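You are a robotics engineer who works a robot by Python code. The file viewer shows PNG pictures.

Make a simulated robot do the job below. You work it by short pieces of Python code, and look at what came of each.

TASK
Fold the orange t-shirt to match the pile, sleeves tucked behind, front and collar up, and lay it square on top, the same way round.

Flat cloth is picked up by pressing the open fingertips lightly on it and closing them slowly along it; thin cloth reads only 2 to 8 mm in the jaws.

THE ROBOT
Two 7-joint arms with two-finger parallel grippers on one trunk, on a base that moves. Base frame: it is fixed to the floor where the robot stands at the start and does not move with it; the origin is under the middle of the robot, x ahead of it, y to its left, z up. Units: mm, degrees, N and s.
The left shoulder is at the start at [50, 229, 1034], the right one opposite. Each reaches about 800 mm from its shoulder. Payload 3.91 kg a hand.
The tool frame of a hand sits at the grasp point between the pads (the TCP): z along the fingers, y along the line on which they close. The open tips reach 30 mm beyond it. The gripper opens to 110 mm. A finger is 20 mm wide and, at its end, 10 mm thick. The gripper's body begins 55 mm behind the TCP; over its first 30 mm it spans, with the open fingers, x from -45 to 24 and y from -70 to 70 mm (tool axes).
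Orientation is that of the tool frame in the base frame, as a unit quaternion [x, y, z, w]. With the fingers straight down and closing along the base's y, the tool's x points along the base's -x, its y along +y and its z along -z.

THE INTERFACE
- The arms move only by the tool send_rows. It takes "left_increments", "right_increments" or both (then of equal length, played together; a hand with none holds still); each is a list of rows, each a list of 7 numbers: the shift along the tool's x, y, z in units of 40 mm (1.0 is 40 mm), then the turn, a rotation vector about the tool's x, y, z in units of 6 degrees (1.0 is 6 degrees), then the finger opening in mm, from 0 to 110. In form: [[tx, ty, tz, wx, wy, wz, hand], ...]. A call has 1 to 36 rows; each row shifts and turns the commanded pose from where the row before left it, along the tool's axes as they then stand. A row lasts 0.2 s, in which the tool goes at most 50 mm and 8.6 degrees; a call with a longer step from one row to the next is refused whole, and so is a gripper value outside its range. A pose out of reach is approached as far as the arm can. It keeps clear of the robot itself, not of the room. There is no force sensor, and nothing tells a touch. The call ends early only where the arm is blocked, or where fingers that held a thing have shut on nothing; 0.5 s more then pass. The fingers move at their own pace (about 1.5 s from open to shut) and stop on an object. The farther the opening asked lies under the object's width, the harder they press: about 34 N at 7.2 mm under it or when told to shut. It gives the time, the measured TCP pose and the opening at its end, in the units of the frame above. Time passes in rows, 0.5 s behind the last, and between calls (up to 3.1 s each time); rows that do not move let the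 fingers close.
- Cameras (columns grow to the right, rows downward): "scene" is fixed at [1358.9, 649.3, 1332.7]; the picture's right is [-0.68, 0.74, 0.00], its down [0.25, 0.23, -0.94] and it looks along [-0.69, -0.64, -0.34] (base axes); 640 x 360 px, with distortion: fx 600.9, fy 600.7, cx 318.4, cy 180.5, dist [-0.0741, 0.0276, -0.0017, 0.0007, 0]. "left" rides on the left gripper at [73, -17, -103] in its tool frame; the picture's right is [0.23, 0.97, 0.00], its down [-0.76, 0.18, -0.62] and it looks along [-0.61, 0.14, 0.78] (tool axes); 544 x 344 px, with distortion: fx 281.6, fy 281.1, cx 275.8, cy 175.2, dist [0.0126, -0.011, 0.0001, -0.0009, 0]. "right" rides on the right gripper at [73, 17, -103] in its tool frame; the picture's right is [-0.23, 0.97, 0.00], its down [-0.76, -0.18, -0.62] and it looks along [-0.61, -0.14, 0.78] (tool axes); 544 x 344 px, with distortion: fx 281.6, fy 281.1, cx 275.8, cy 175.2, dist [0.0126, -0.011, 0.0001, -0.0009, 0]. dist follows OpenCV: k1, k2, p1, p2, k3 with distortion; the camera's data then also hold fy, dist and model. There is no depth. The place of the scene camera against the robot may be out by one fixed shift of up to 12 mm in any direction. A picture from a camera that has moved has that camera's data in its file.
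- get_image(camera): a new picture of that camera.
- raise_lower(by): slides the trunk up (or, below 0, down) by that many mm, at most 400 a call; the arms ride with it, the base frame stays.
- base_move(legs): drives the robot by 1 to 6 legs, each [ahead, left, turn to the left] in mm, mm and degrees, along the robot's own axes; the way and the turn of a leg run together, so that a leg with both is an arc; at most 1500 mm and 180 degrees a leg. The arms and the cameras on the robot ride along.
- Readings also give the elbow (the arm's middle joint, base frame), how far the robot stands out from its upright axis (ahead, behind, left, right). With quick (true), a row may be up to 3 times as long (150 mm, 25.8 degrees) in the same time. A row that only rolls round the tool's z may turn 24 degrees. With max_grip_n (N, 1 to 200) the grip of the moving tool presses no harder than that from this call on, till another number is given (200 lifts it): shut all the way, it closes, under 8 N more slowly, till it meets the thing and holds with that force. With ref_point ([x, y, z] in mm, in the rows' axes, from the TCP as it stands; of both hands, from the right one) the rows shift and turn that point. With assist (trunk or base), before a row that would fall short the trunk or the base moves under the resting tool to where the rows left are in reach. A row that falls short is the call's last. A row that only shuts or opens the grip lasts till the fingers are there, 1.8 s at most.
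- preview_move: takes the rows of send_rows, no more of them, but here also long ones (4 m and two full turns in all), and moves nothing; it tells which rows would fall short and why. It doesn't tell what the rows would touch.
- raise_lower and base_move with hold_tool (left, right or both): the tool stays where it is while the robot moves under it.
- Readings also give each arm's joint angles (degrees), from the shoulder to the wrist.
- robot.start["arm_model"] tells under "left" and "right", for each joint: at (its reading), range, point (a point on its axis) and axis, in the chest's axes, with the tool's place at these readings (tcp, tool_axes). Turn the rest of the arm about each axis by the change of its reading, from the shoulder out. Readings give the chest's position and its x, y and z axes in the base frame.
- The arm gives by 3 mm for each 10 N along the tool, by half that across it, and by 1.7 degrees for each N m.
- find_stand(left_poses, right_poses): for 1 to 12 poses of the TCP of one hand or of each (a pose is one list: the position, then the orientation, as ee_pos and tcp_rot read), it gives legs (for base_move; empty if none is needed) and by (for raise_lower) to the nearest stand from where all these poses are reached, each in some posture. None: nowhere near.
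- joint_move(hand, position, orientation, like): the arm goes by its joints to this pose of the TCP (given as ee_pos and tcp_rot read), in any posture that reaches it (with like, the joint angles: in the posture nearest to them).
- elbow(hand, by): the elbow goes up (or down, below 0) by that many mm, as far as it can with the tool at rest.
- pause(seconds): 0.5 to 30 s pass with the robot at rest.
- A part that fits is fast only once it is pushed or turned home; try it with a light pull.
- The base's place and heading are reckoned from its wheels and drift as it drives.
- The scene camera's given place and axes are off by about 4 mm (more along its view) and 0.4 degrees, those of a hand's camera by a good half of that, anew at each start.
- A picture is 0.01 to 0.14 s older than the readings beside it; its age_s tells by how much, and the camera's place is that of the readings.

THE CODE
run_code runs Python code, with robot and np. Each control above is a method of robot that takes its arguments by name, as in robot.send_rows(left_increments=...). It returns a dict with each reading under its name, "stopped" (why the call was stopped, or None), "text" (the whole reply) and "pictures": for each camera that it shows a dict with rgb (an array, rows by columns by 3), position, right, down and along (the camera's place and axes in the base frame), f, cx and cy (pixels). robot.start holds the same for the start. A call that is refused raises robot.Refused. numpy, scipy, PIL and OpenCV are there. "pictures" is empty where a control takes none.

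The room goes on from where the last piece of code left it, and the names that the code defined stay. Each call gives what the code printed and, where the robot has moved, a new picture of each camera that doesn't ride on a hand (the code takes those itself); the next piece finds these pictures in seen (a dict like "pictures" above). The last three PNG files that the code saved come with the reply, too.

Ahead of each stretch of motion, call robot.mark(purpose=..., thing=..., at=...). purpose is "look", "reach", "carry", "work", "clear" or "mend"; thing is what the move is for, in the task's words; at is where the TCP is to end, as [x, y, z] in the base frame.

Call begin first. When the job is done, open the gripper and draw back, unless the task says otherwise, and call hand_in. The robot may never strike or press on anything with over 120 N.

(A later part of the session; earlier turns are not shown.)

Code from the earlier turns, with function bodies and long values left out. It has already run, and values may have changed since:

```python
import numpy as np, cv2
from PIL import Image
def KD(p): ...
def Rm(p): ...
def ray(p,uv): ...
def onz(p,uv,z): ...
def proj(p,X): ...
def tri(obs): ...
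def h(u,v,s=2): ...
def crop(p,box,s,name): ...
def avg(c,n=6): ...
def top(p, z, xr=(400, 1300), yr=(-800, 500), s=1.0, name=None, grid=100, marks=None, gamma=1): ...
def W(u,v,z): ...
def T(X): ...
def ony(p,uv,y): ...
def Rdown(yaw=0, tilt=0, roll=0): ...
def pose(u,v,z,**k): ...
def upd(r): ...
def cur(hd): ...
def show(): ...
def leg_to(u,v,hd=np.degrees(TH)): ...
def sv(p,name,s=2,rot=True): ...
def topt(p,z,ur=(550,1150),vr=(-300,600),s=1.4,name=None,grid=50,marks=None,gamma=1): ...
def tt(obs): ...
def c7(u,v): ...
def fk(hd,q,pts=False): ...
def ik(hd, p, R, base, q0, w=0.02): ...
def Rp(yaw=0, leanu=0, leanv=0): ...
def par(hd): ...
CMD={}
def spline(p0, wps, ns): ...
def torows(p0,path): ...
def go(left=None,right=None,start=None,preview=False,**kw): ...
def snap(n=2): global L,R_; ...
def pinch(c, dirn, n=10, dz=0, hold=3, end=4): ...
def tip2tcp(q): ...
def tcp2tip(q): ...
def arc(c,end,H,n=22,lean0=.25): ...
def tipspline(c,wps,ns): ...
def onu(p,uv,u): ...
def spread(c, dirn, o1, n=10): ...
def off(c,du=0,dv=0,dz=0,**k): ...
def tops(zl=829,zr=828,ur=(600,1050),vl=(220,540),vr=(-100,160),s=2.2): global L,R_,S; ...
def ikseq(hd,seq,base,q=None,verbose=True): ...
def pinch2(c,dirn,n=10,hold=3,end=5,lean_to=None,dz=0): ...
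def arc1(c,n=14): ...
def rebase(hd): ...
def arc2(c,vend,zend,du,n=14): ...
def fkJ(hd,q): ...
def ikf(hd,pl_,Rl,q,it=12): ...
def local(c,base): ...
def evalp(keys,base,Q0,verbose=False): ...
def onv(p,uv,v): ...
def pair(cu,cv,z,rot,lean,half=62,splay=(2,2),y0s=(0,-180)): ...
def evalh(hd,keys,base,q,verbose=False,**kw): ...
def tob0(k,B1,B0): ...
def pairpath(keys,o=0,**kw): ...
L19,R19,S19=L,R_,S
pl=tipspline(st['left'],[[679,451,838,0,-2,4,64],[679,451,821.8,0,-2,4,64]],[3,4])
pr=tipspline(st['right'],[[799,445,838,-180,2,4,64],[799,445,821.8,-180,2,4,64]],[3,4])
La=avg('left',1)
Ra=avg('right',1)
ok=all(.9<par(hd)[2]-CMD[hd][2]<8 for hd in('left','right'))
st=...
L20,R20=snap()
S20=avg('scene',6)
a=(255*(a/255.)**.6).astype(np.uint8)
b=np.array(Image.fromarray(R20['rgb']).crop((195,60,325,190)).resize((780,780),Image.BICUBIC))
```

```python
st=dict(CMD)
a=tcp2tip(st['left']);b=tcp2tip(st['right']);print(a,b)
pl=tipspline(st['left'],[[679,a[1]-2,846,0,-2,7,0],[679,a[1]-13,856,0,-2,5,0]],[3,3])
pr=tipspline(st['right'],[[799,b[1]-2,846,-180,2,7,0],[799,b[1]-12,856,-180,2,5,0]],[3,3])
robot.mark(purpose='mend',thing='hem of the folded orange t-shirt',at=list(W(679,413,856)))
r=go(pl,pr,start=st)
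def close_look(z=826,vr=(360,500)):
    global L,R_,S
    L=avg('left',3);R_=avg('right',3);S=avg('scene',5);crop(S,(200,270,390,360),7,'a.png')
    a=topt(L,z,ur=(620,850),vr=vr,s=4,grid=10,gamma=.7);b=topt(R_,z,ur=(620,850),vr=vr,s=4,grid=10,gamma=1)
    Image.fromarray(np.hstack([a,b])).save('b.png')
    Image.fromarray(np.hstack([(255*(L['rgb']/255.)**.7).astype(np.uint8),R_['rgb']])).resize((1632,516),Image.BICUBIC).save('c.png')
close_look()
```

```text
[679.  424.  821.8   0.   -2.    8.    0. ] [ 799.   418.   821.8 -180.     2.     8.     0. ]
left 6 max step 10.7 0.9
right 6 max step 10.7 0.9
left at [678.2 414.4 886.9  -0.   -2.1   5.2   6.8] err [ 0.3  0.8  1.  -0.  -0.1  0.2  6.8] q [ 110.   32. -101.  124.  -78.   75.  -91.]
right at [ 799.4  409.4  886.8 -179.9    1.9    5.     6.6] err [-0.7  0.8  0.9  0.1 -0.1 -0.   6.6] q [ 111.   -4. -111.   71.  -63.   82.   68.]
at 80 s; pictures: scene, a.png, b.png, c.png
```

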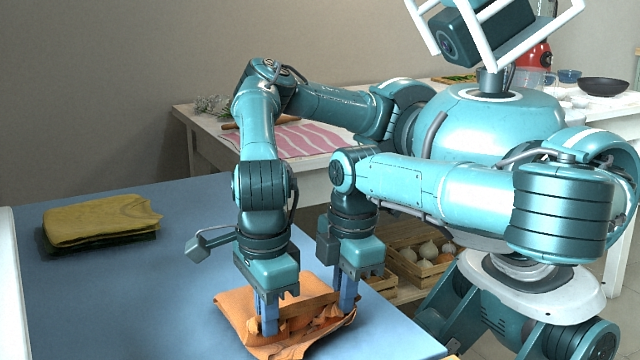

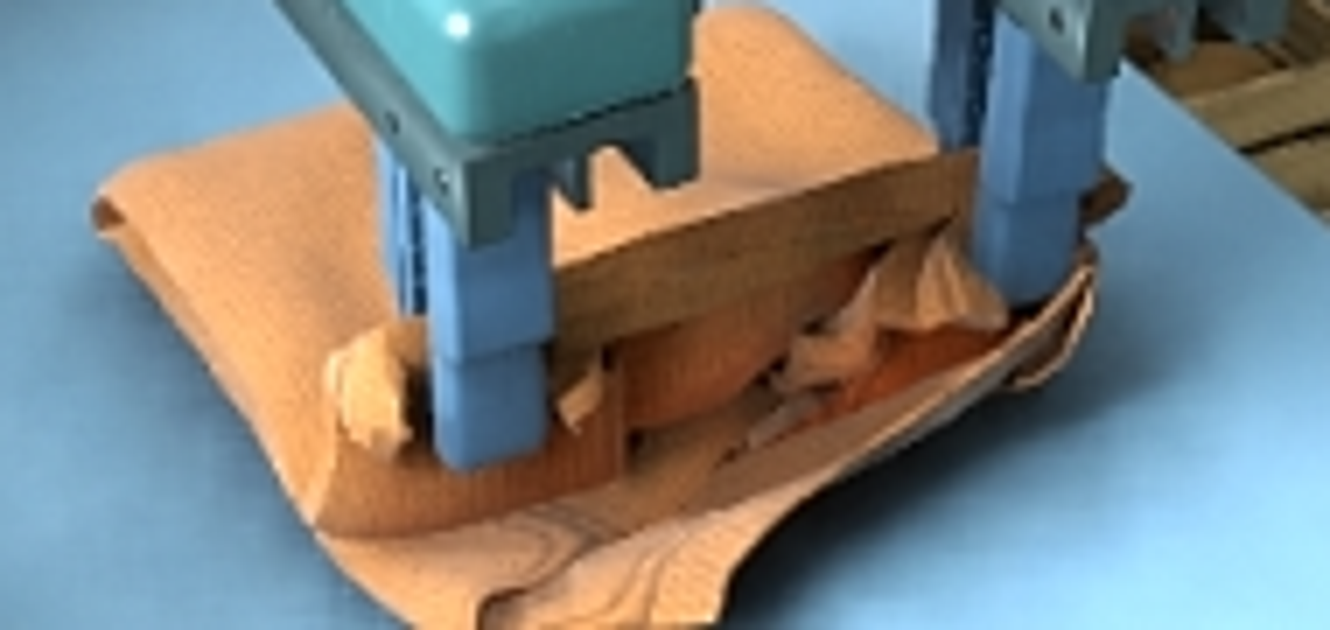

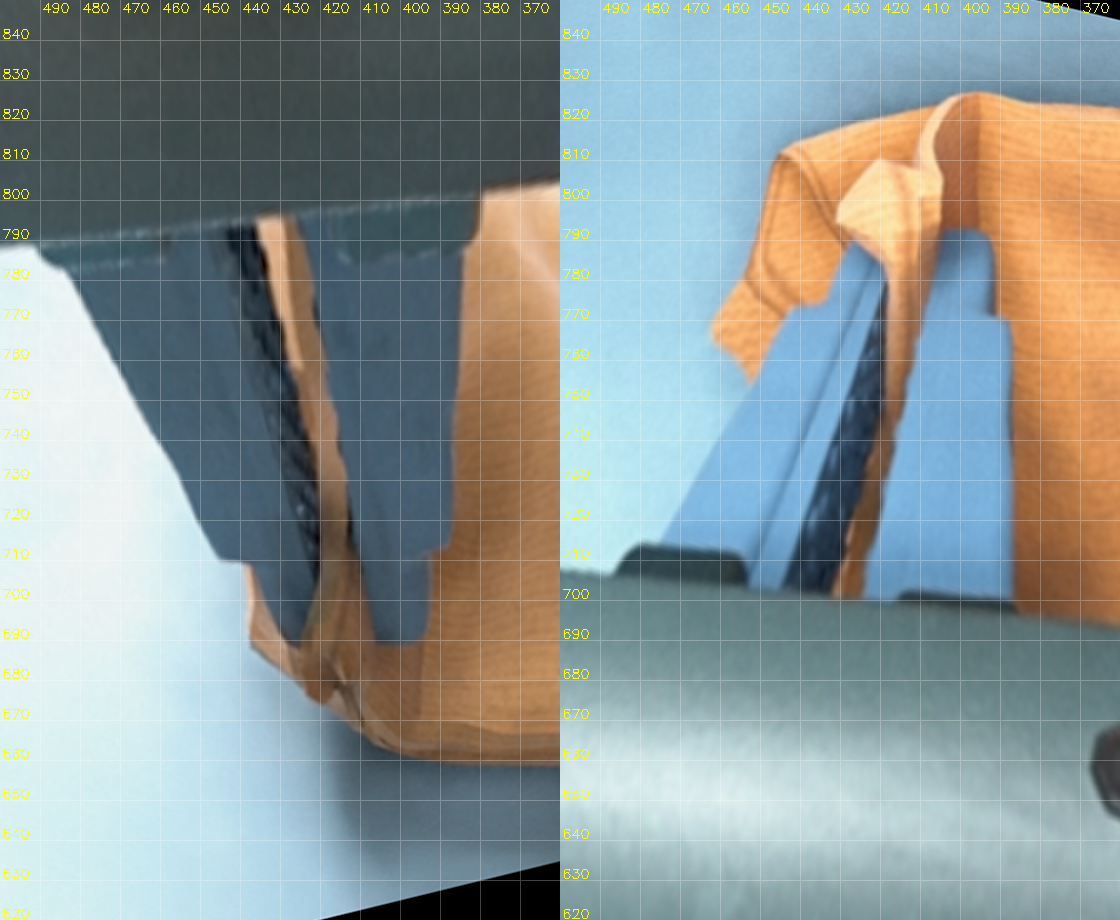

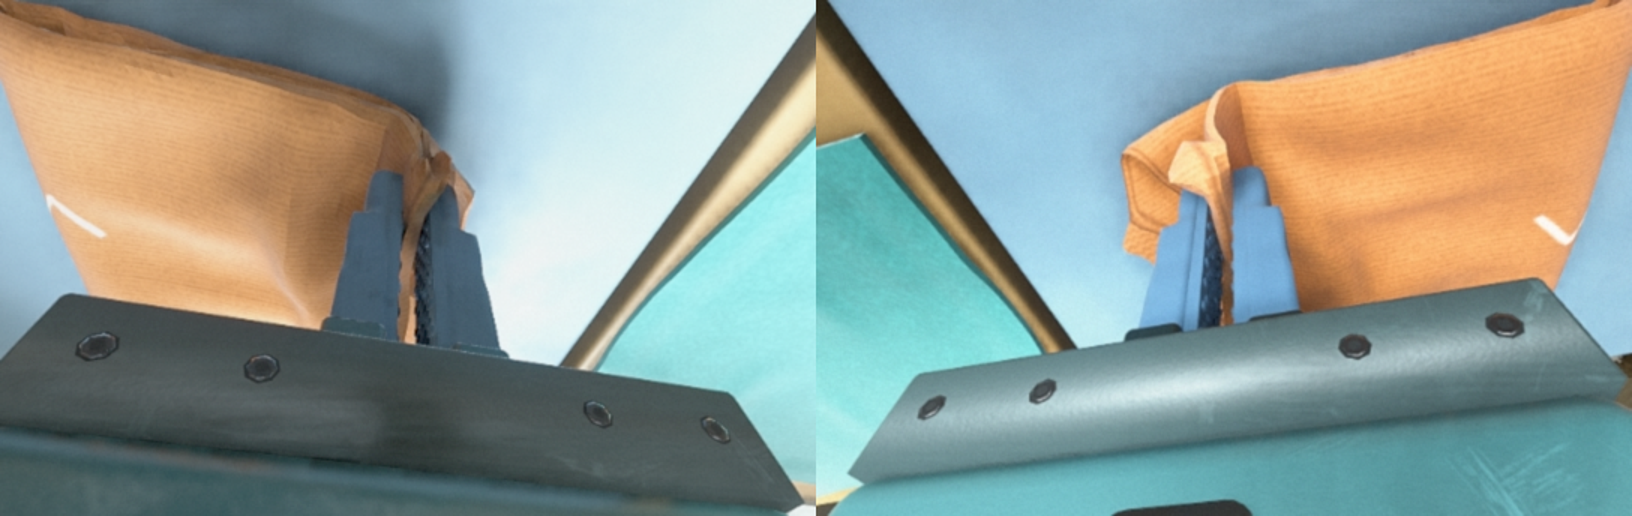

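```python
def jaw(hd,u,vin,o,zout,dl,cmd_o=None):
    l=np.arcsin(dl/(o+10))
    q=[u,vin+o/2*np.cos(l),zout+(o/2+10)*np.sin(l),0 if hd=='left' else -180,-1 if hd=='left' else 1,np.degrees(l),o if cmd_o is None else cmd_o]
    return tip2tcp(q)
def jawpath(hd,keys,ns):
    K=spline(keys[0],keys[1:],ns);return np.array([jaw(hd,*k) for k in K])
st=dict(CMD)
kl=[[679,408,7,829,3],[679,408,20,823,7],[679,408,26,821,7],[679,408,50,821,7]]
kr=[[799,403,7,833,2],[799,403,20,830,2],[799,403,26,828,2],[799,403,50,826.5,2.5]]
pl=np.vstack([spline(st['left'],[jaw('left',*kl[0],cmd_o=0)],[4]),jawpath('left',kl,[3,1,6])])
pr=np.vstack([spline(st['right'],[jaw('right',*kr[0],cmd_o=0)],[4]),jawpath('right',kr,[3,1,6])])
robot.mark(purpose='mend',thing='collar end of the folded orange t-shirt',at=list(W(*pl[-1][:3])))
r=go(pl,pr,start=st)
close_look()
```

```text
left 14 max step 8.6 2.3
right 14 max step 7.4 1.3
left at [678.5 436.1 855.5  -0.1  -1.2   7.1  49. ] err [ 0.  -0.2  0.6 -0.1 -0.2  0.4 -1. ] q [ 105.   38. -104.  126.  -84.   72.  -94.]
right at [ 799.9  429.1  859.8 -179.9    0.7    2.5   49. ] err [ 0.3 -0.1  1.9  0.1 -0.3  0.1 -1. ] q [ 108.   -6. -113.   70.  -64.   77.   69.]
at 84 s; pictures: scene, a.png, b.png, c.png
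```

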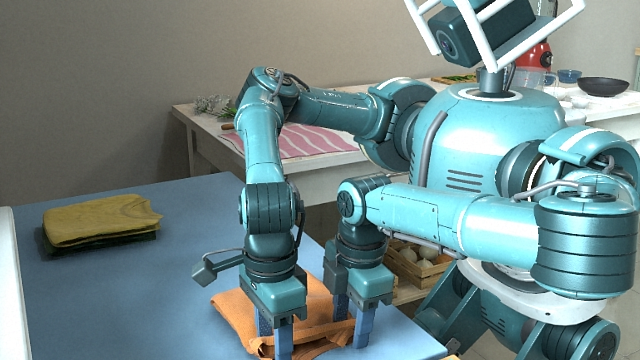

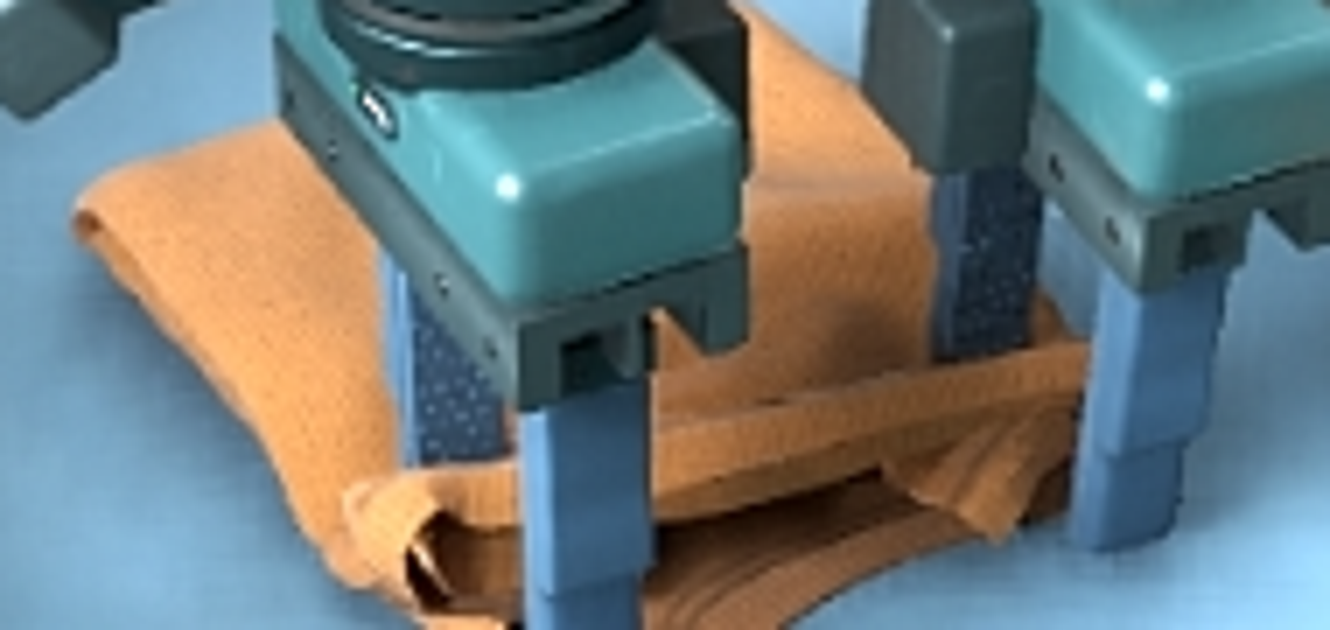

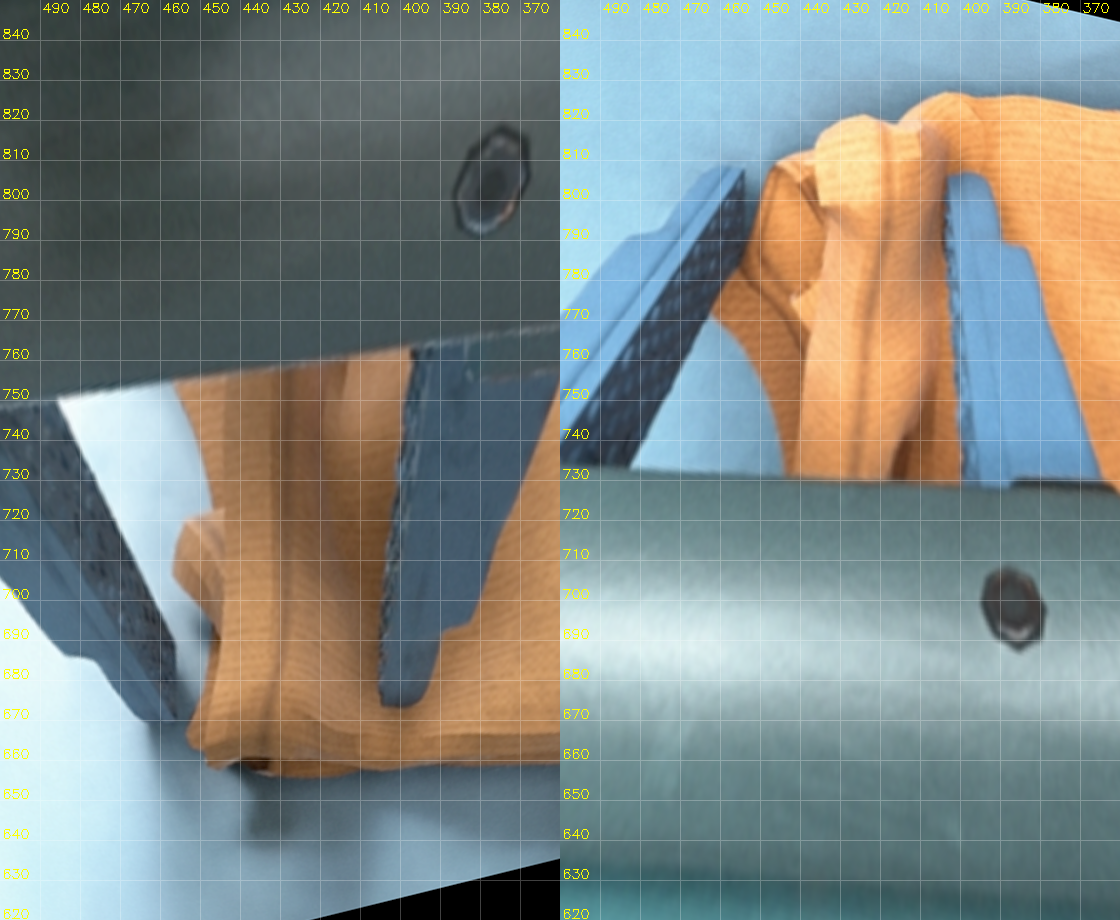

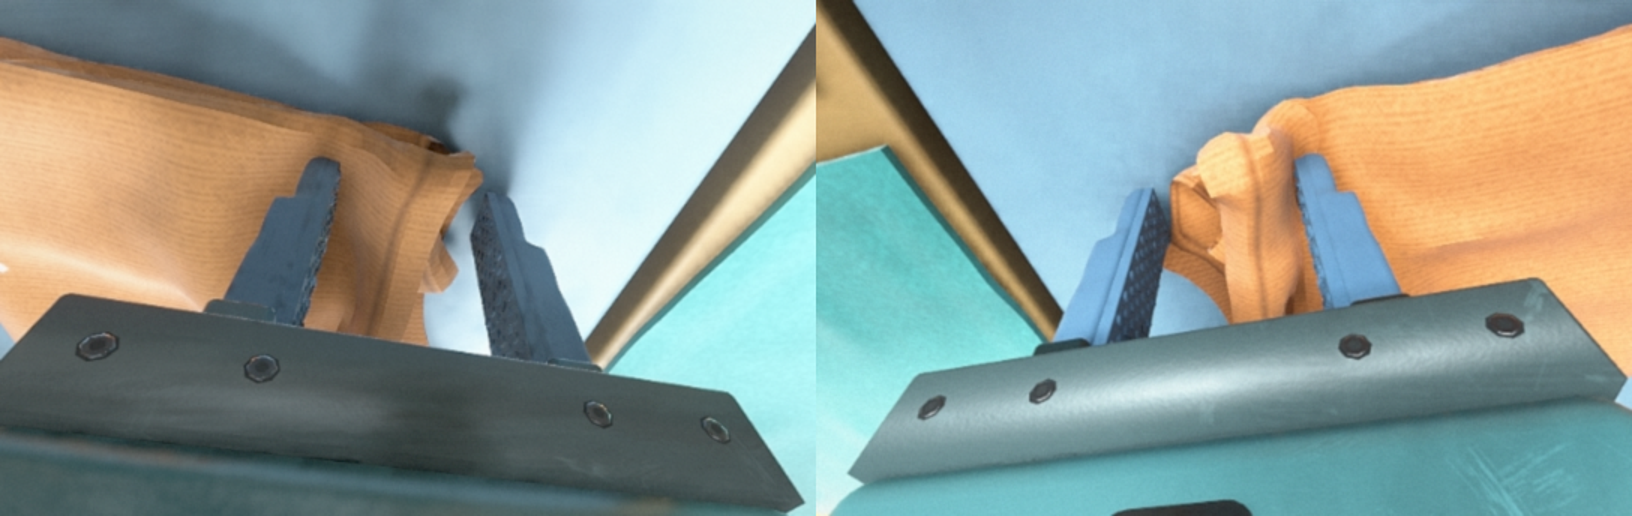

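```python
a=topt(L,836,ur=(620,880),vr=(210,490),s=2.6,grid=25,gamma=.7);b=topt(R_,836,ur=(620,880),vr=(210,490),s=2.6,grid=25)
Image.fromarray(np.hstack([a,b])).save('a.png')
a=topt(S19,838,ur=(600,880),vr=(190,490),s=2.4,grid=25);b=topt(S,838,ur=(600,880),vr=(190,490),s=2.4,grid=25)
Image.fromarray(np.hstack([a,b])).save('b.png')
a=np.array(Image.fromarray(L['rgb']).crop((210,60,360,220)).resize((750,800),Image.BICUBIC));a=(255*(a/255.)**.6).astype(np.uint8)
b=np.array(Image.fromarray(S['rgb']).crop((290,290,365,360)).resize((750,800),Image.BICUBIC));b=(255*(b/255.)**.6).astype(np.uint8)
Image.fromarray(np.hstack([a,b])).save('c.png')
```

```text
at 84 s; pictures: a.png, b.png, c.png
```

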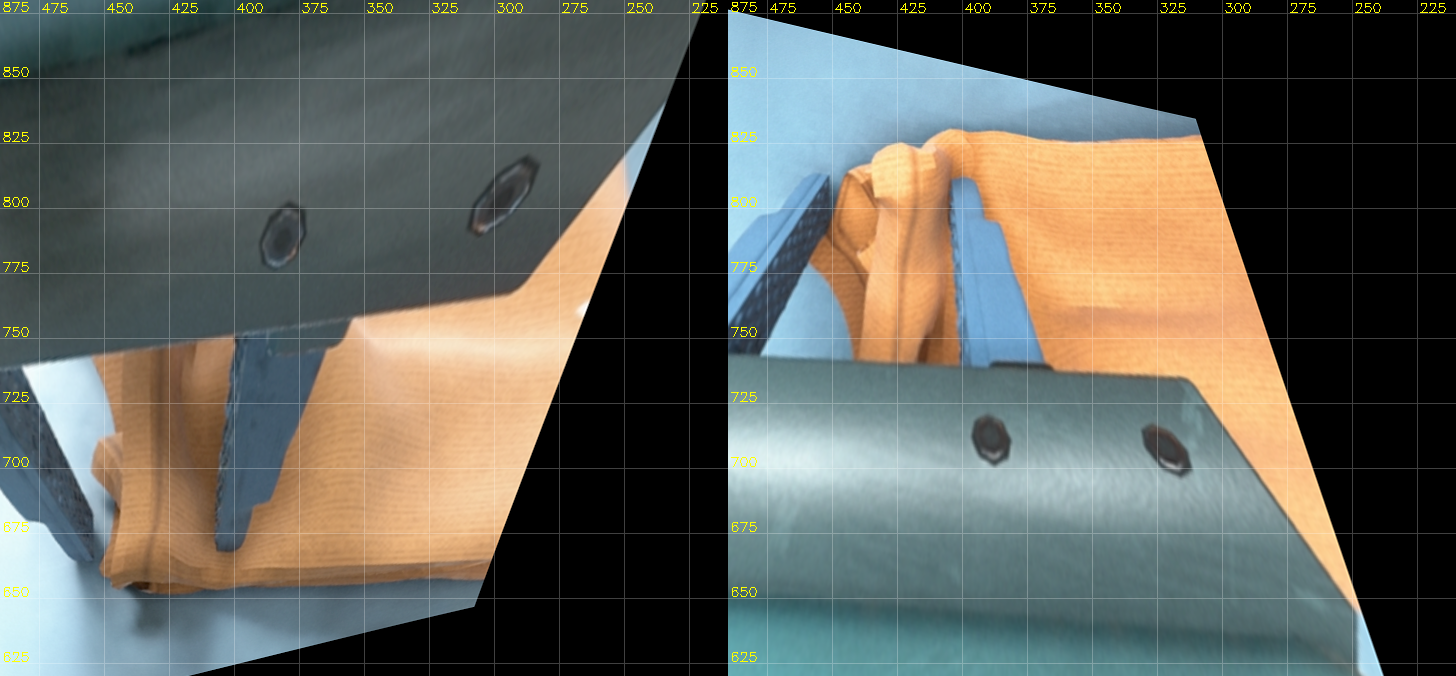

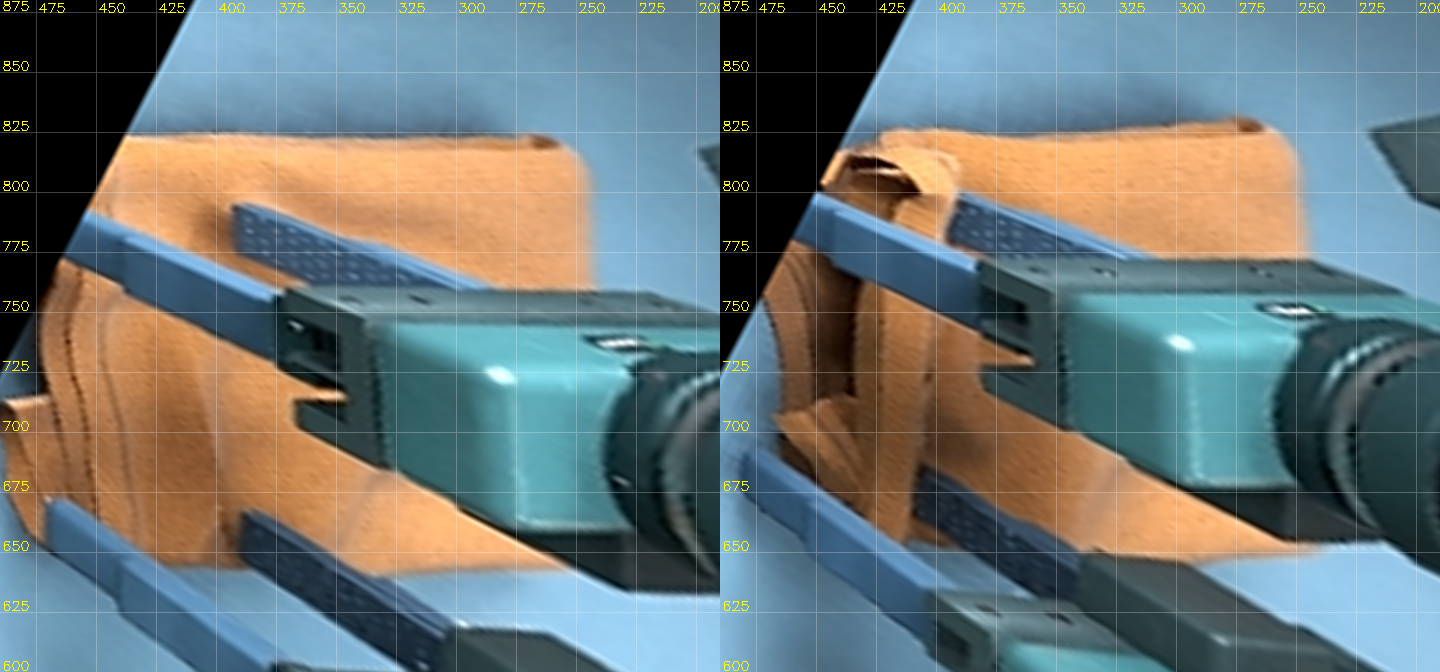

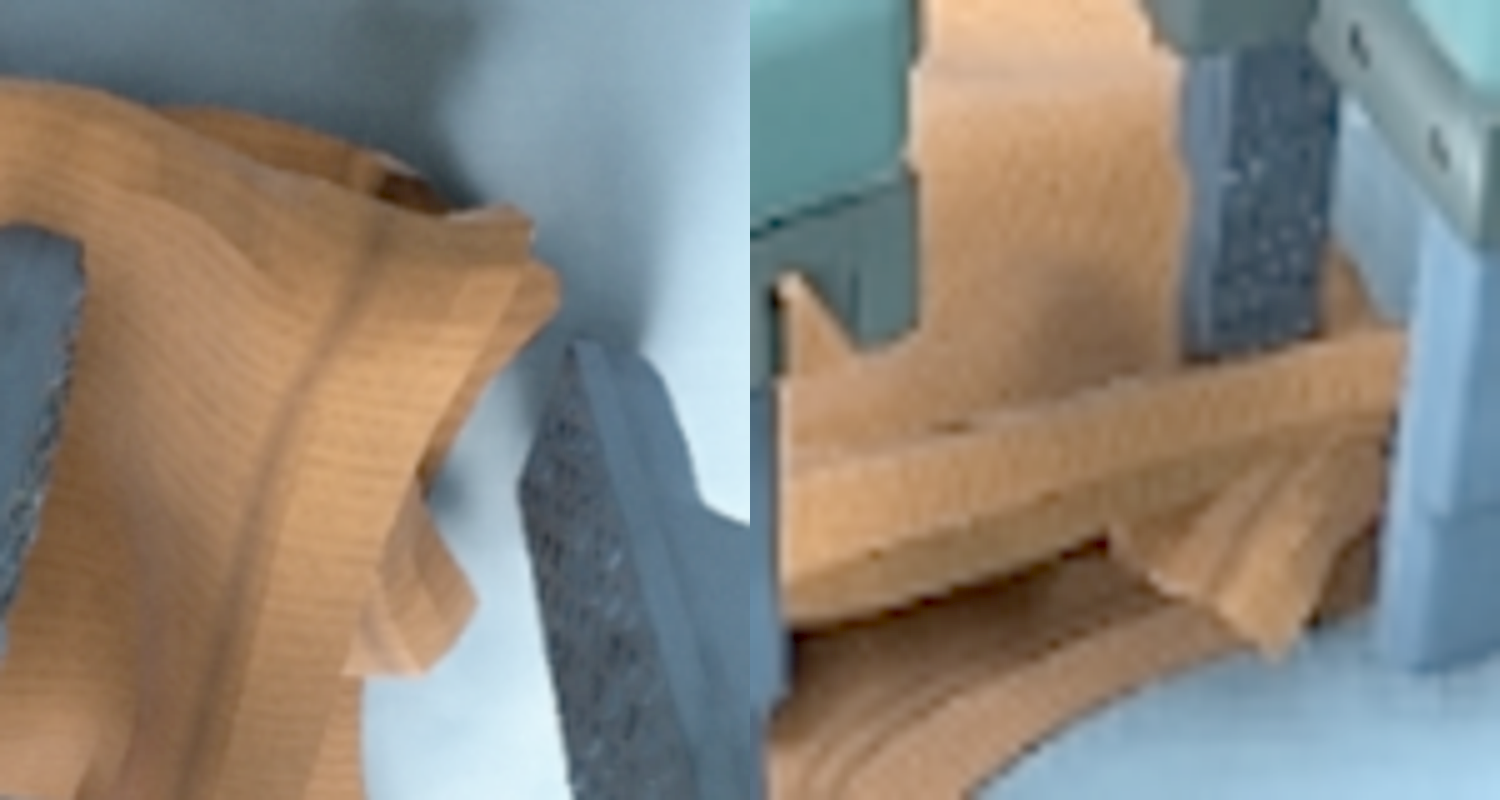

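```python
st=dict(CMD)
kl=[[679,408,50,821,7],[678,408,46,831,-1],[677,408,23,831,-1],[677,408,23,820.5,8.5]]
pl=jawpath('left',kl,[2,4,4])
robot.mark(purpose='mend',thing='left shoulder of the folded orange t-shirt',at=list(W(*pl[-1][:3])))
r=go(pl,None,start=st)
close_look()
```

```text
left 10 max step 4.4 5.7
left at [676.9 427.2 856.5  -0.2  -0.9  14.8  21.8] err [ 0.4  0.3  1.5 -0.2  0.1 -0.2 -1.2] q [ 103.   42. -103.  128.  -84.   66.  -96.]
at 86 s; pictures: scene, a.png, b.png, c.png
```

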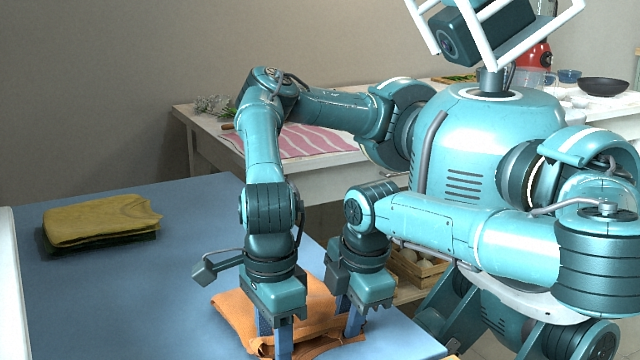

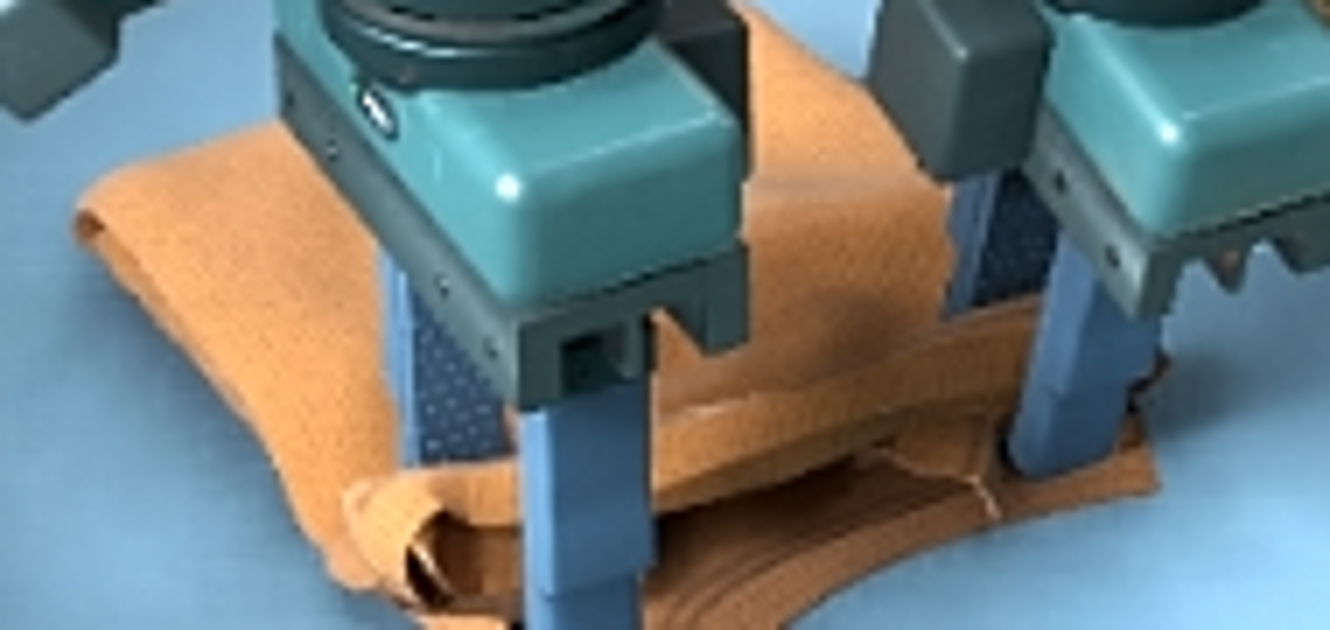

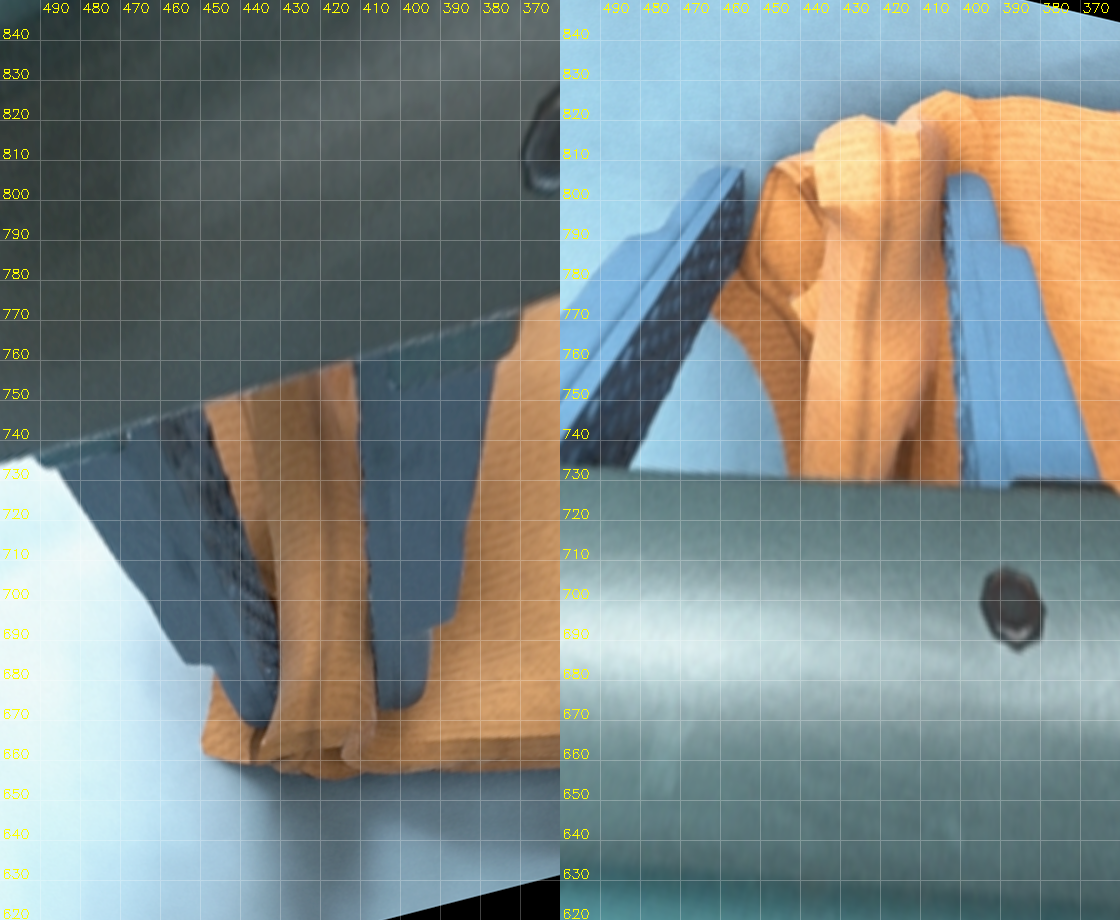

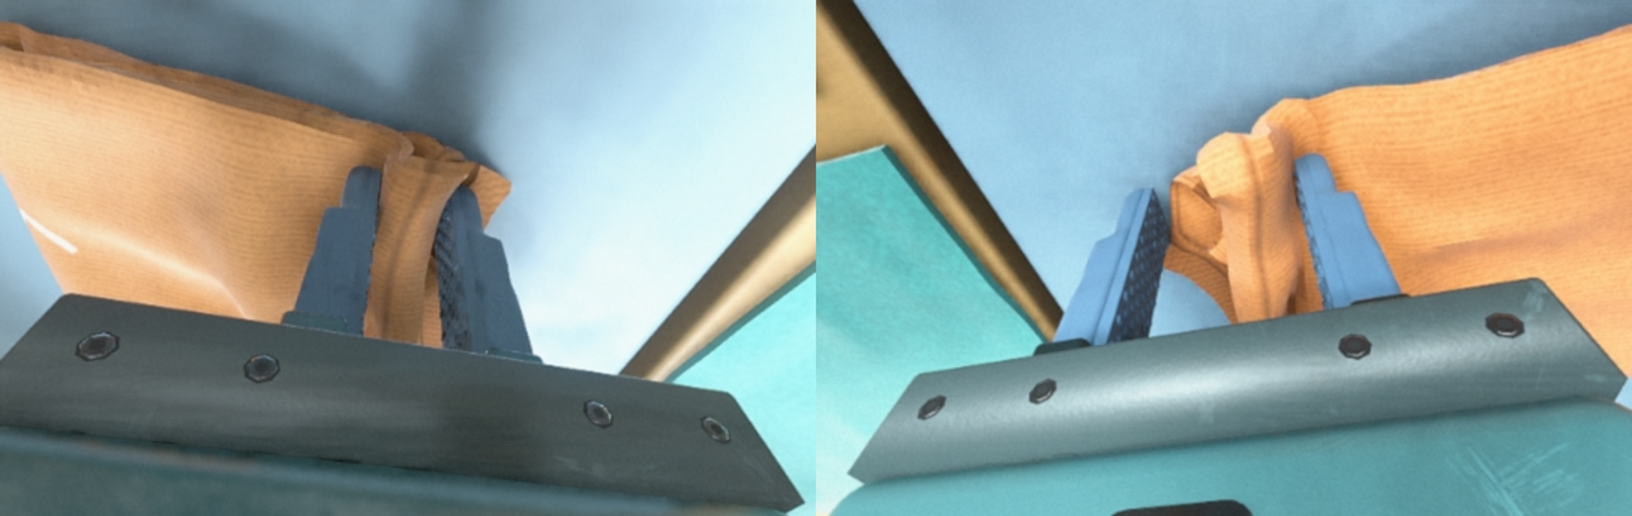

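```python
st=dict(CMD)
kl=[[677,408,23,820.5,8.5],[677,408,23,819.5,9],[678,408,43,819.5,9]]
pl=jawpath('left',kl,[1,5])
r=go(pl,None,start=st)
close_look()
```

```text
left 6 max step 2.1 1.9
left at [677.4 433.1 856.7  -0.2  -1.2   9.8  43.2] err [-0.1 -1.2  2.3 -0.2 -0.2  0.   0.2] q [ 104.   39. -103.  127.  -84.   70.  -95.]
at 88 s; pictures: scene, a.png, b.png, c.png
```

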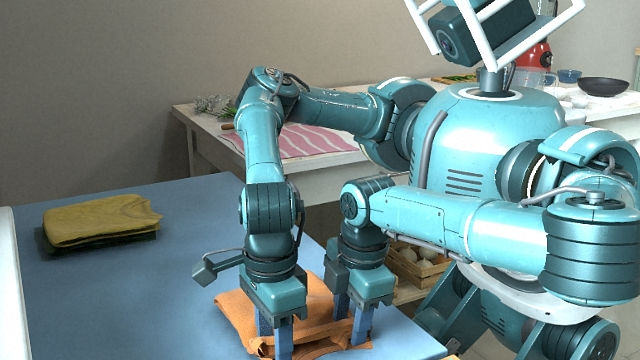

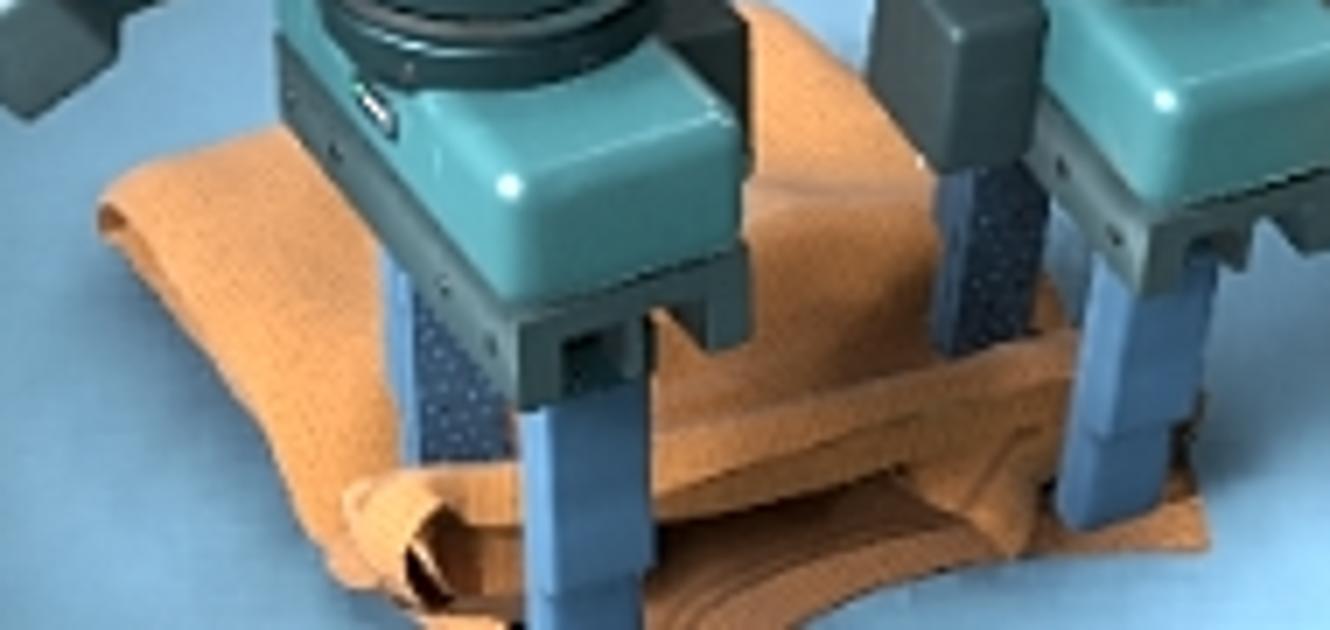

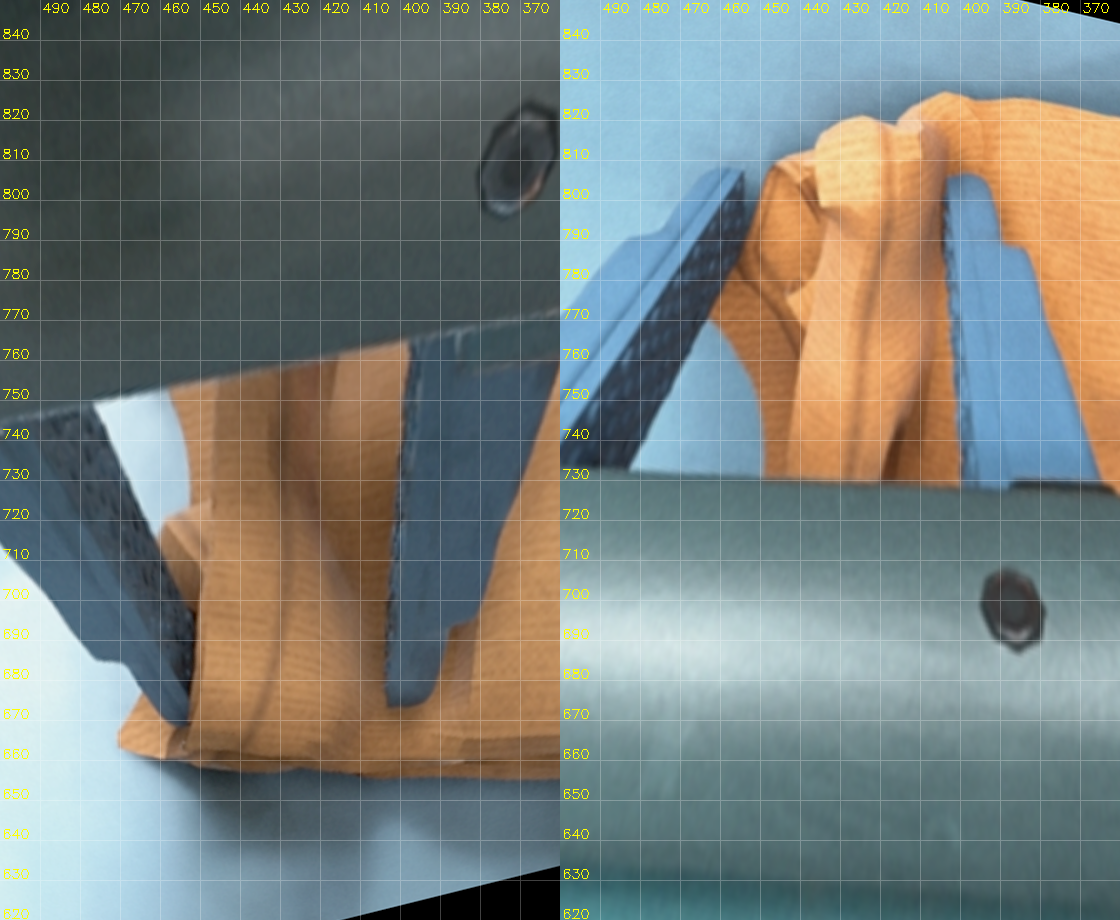

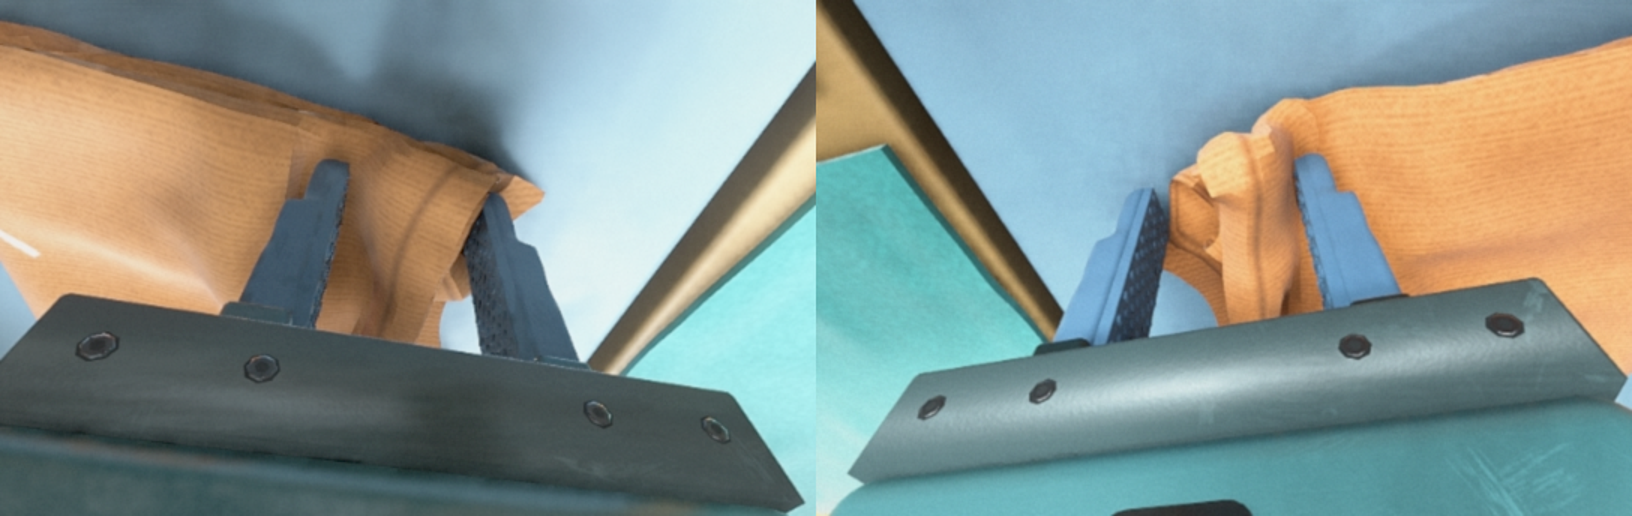

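```python
st=dict(CMD)
kl=[[678,408,43,819.5,9],[678,408,43,829,1],[678,408,68,829,1],[678,408,68,819,7.5]]
kr=[[799,403,50,826.5,2.5],[799,403,50,830,4],[796,403,60,830,4],[796,403,60,819,9]]
pl=jawpath('left',kl,[2,3,3]);pr=jawpath('right',kr,[2,3,3])
def closing(hd,u,vin,o0,d0,d1,n=15,end=11):
    out=[]
    for i in range(1,n+1):
        o=o0*(1-i/n);out.append(jaw(hd,u,vin,max(o,end),819,d0+(d1-d0)*i/n,cmd_o=o))
    return np.array(out+[out[-1]]*3)
cl=closing('left',678,408,68,7.5,8.5);cr=closing('right',796,403,60,9,9.5)
print(cl[-1],cr[-1])
r=go(np.vstack([pl,cl]),np.vstack([pr,cr]),start=st,preview=True)
if 'every row' in r['text']:
    robot.mark(purpose='mend',thing='grip all layers at the collar end of the folded orange t-shirt',at=list(W(*cl[-1][:3])))
    r=go(np.vstack([pl,cl[:7]]),np.vstack([pr,cr[:7]]),start=st)
    close_look()
```

```text
[677.5 425.2 852.7   0.   -1.   23.9   0. ] [ 796.5  421.5  852.8 -180.     1.    26.9    0. ]
left 26 max step 5.9 4.4
right 26 max step 4.1 4.2
every row is in reach
left 15 max step 5.9 4.4
right 15 max step 4.1 2.0
left at [677.5 431.9 854.6  -0.   -0.9   9.8  34.9] err [-0.   0.8  1.2 -0.   0.1 -0.2 -1.4] q [ 104.   39. -104.  127.  -84.   70.  -94.]
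right at [795.4 426.6 857.1 179.9   0.8  12.8  31.1] err [ -1.1   1.4   3.1 359.9  -0.2   0.1  -0.9] q [ 108.  -13. -116.   64.  -63.   85.   69.]
at 91 s; pictures: scene, a.png, b.png, c.png
```

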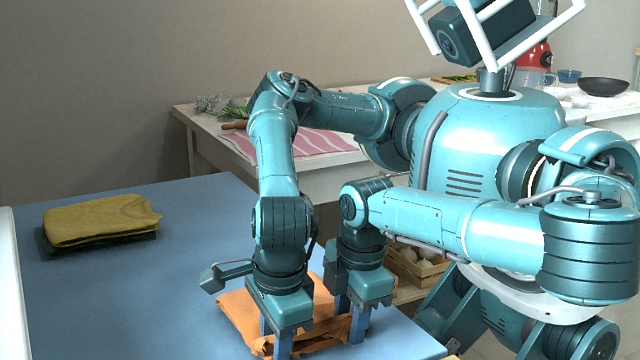

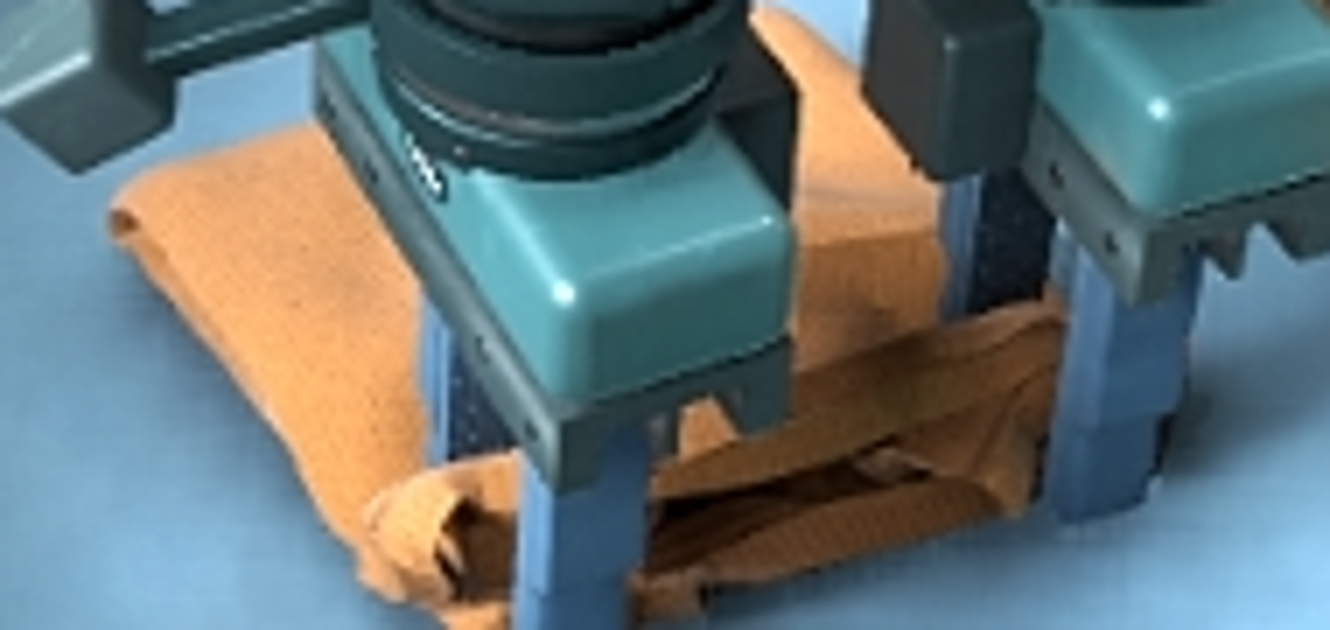

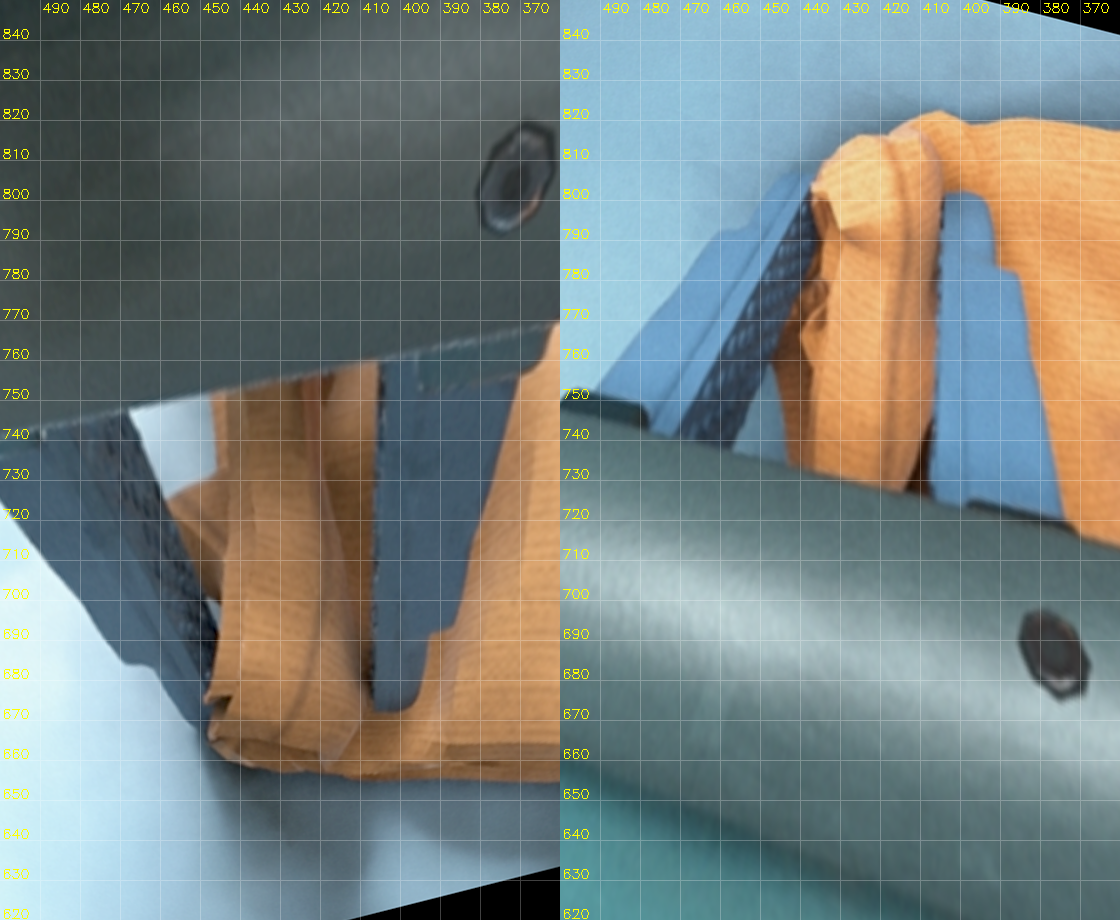

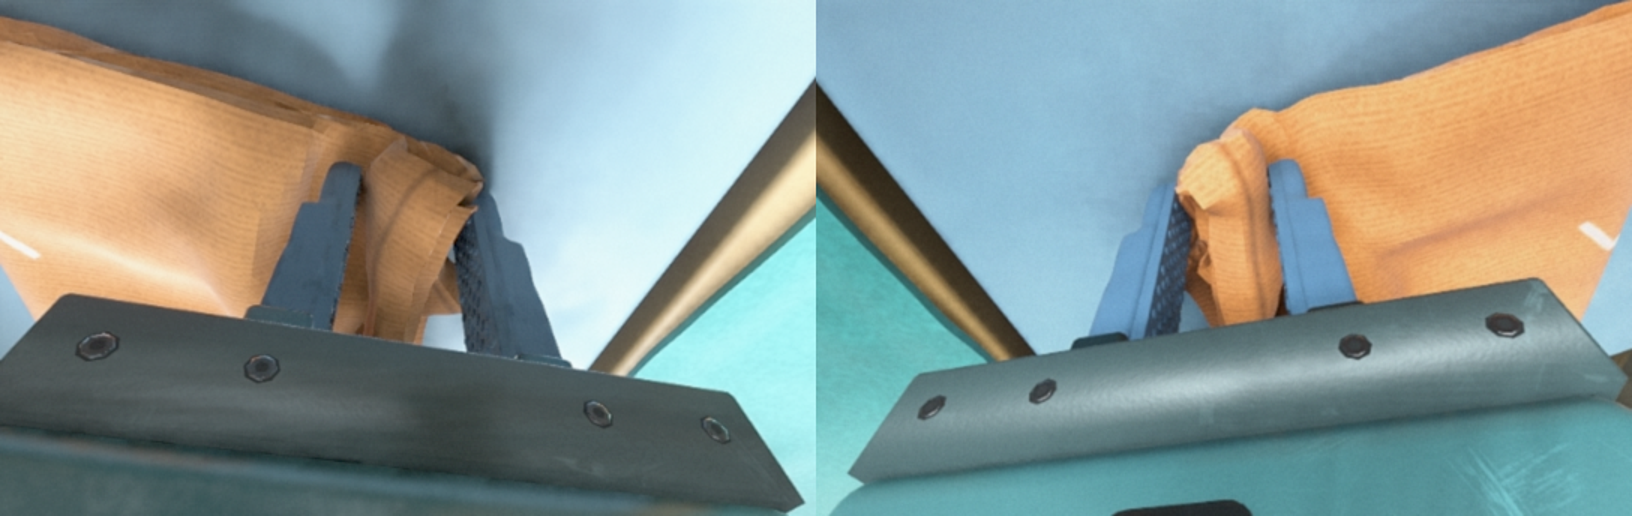

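```python
st=dict(CMD)
c2=cl[7:].copy();c2[:,2]-=.7
r=go(c2,cr[7:],start=st)
close_look()
```

```text
left 11 max step 1.8 3.6
right 11 max step 1.3 4.2
left at [677.4 425.6 854.7  -0.   -1.4  23.9   8.8] err [-0.1  0.4  2.7 -0.  -0.4  0.   8.8] q [  99.   48. -101.  129.  -85.   59. -100.]
right at [794.9 423.2 856.6 179.8   1.1  26.7   8.2] err [ -1.6   1.7   3.8 359.8   0.1  -0.2   8.2] q [ 106.  -22. -120.   52.  -65.   98.   66.]
at 94 s; pictures: scene, a.png, b.png, c.png
```

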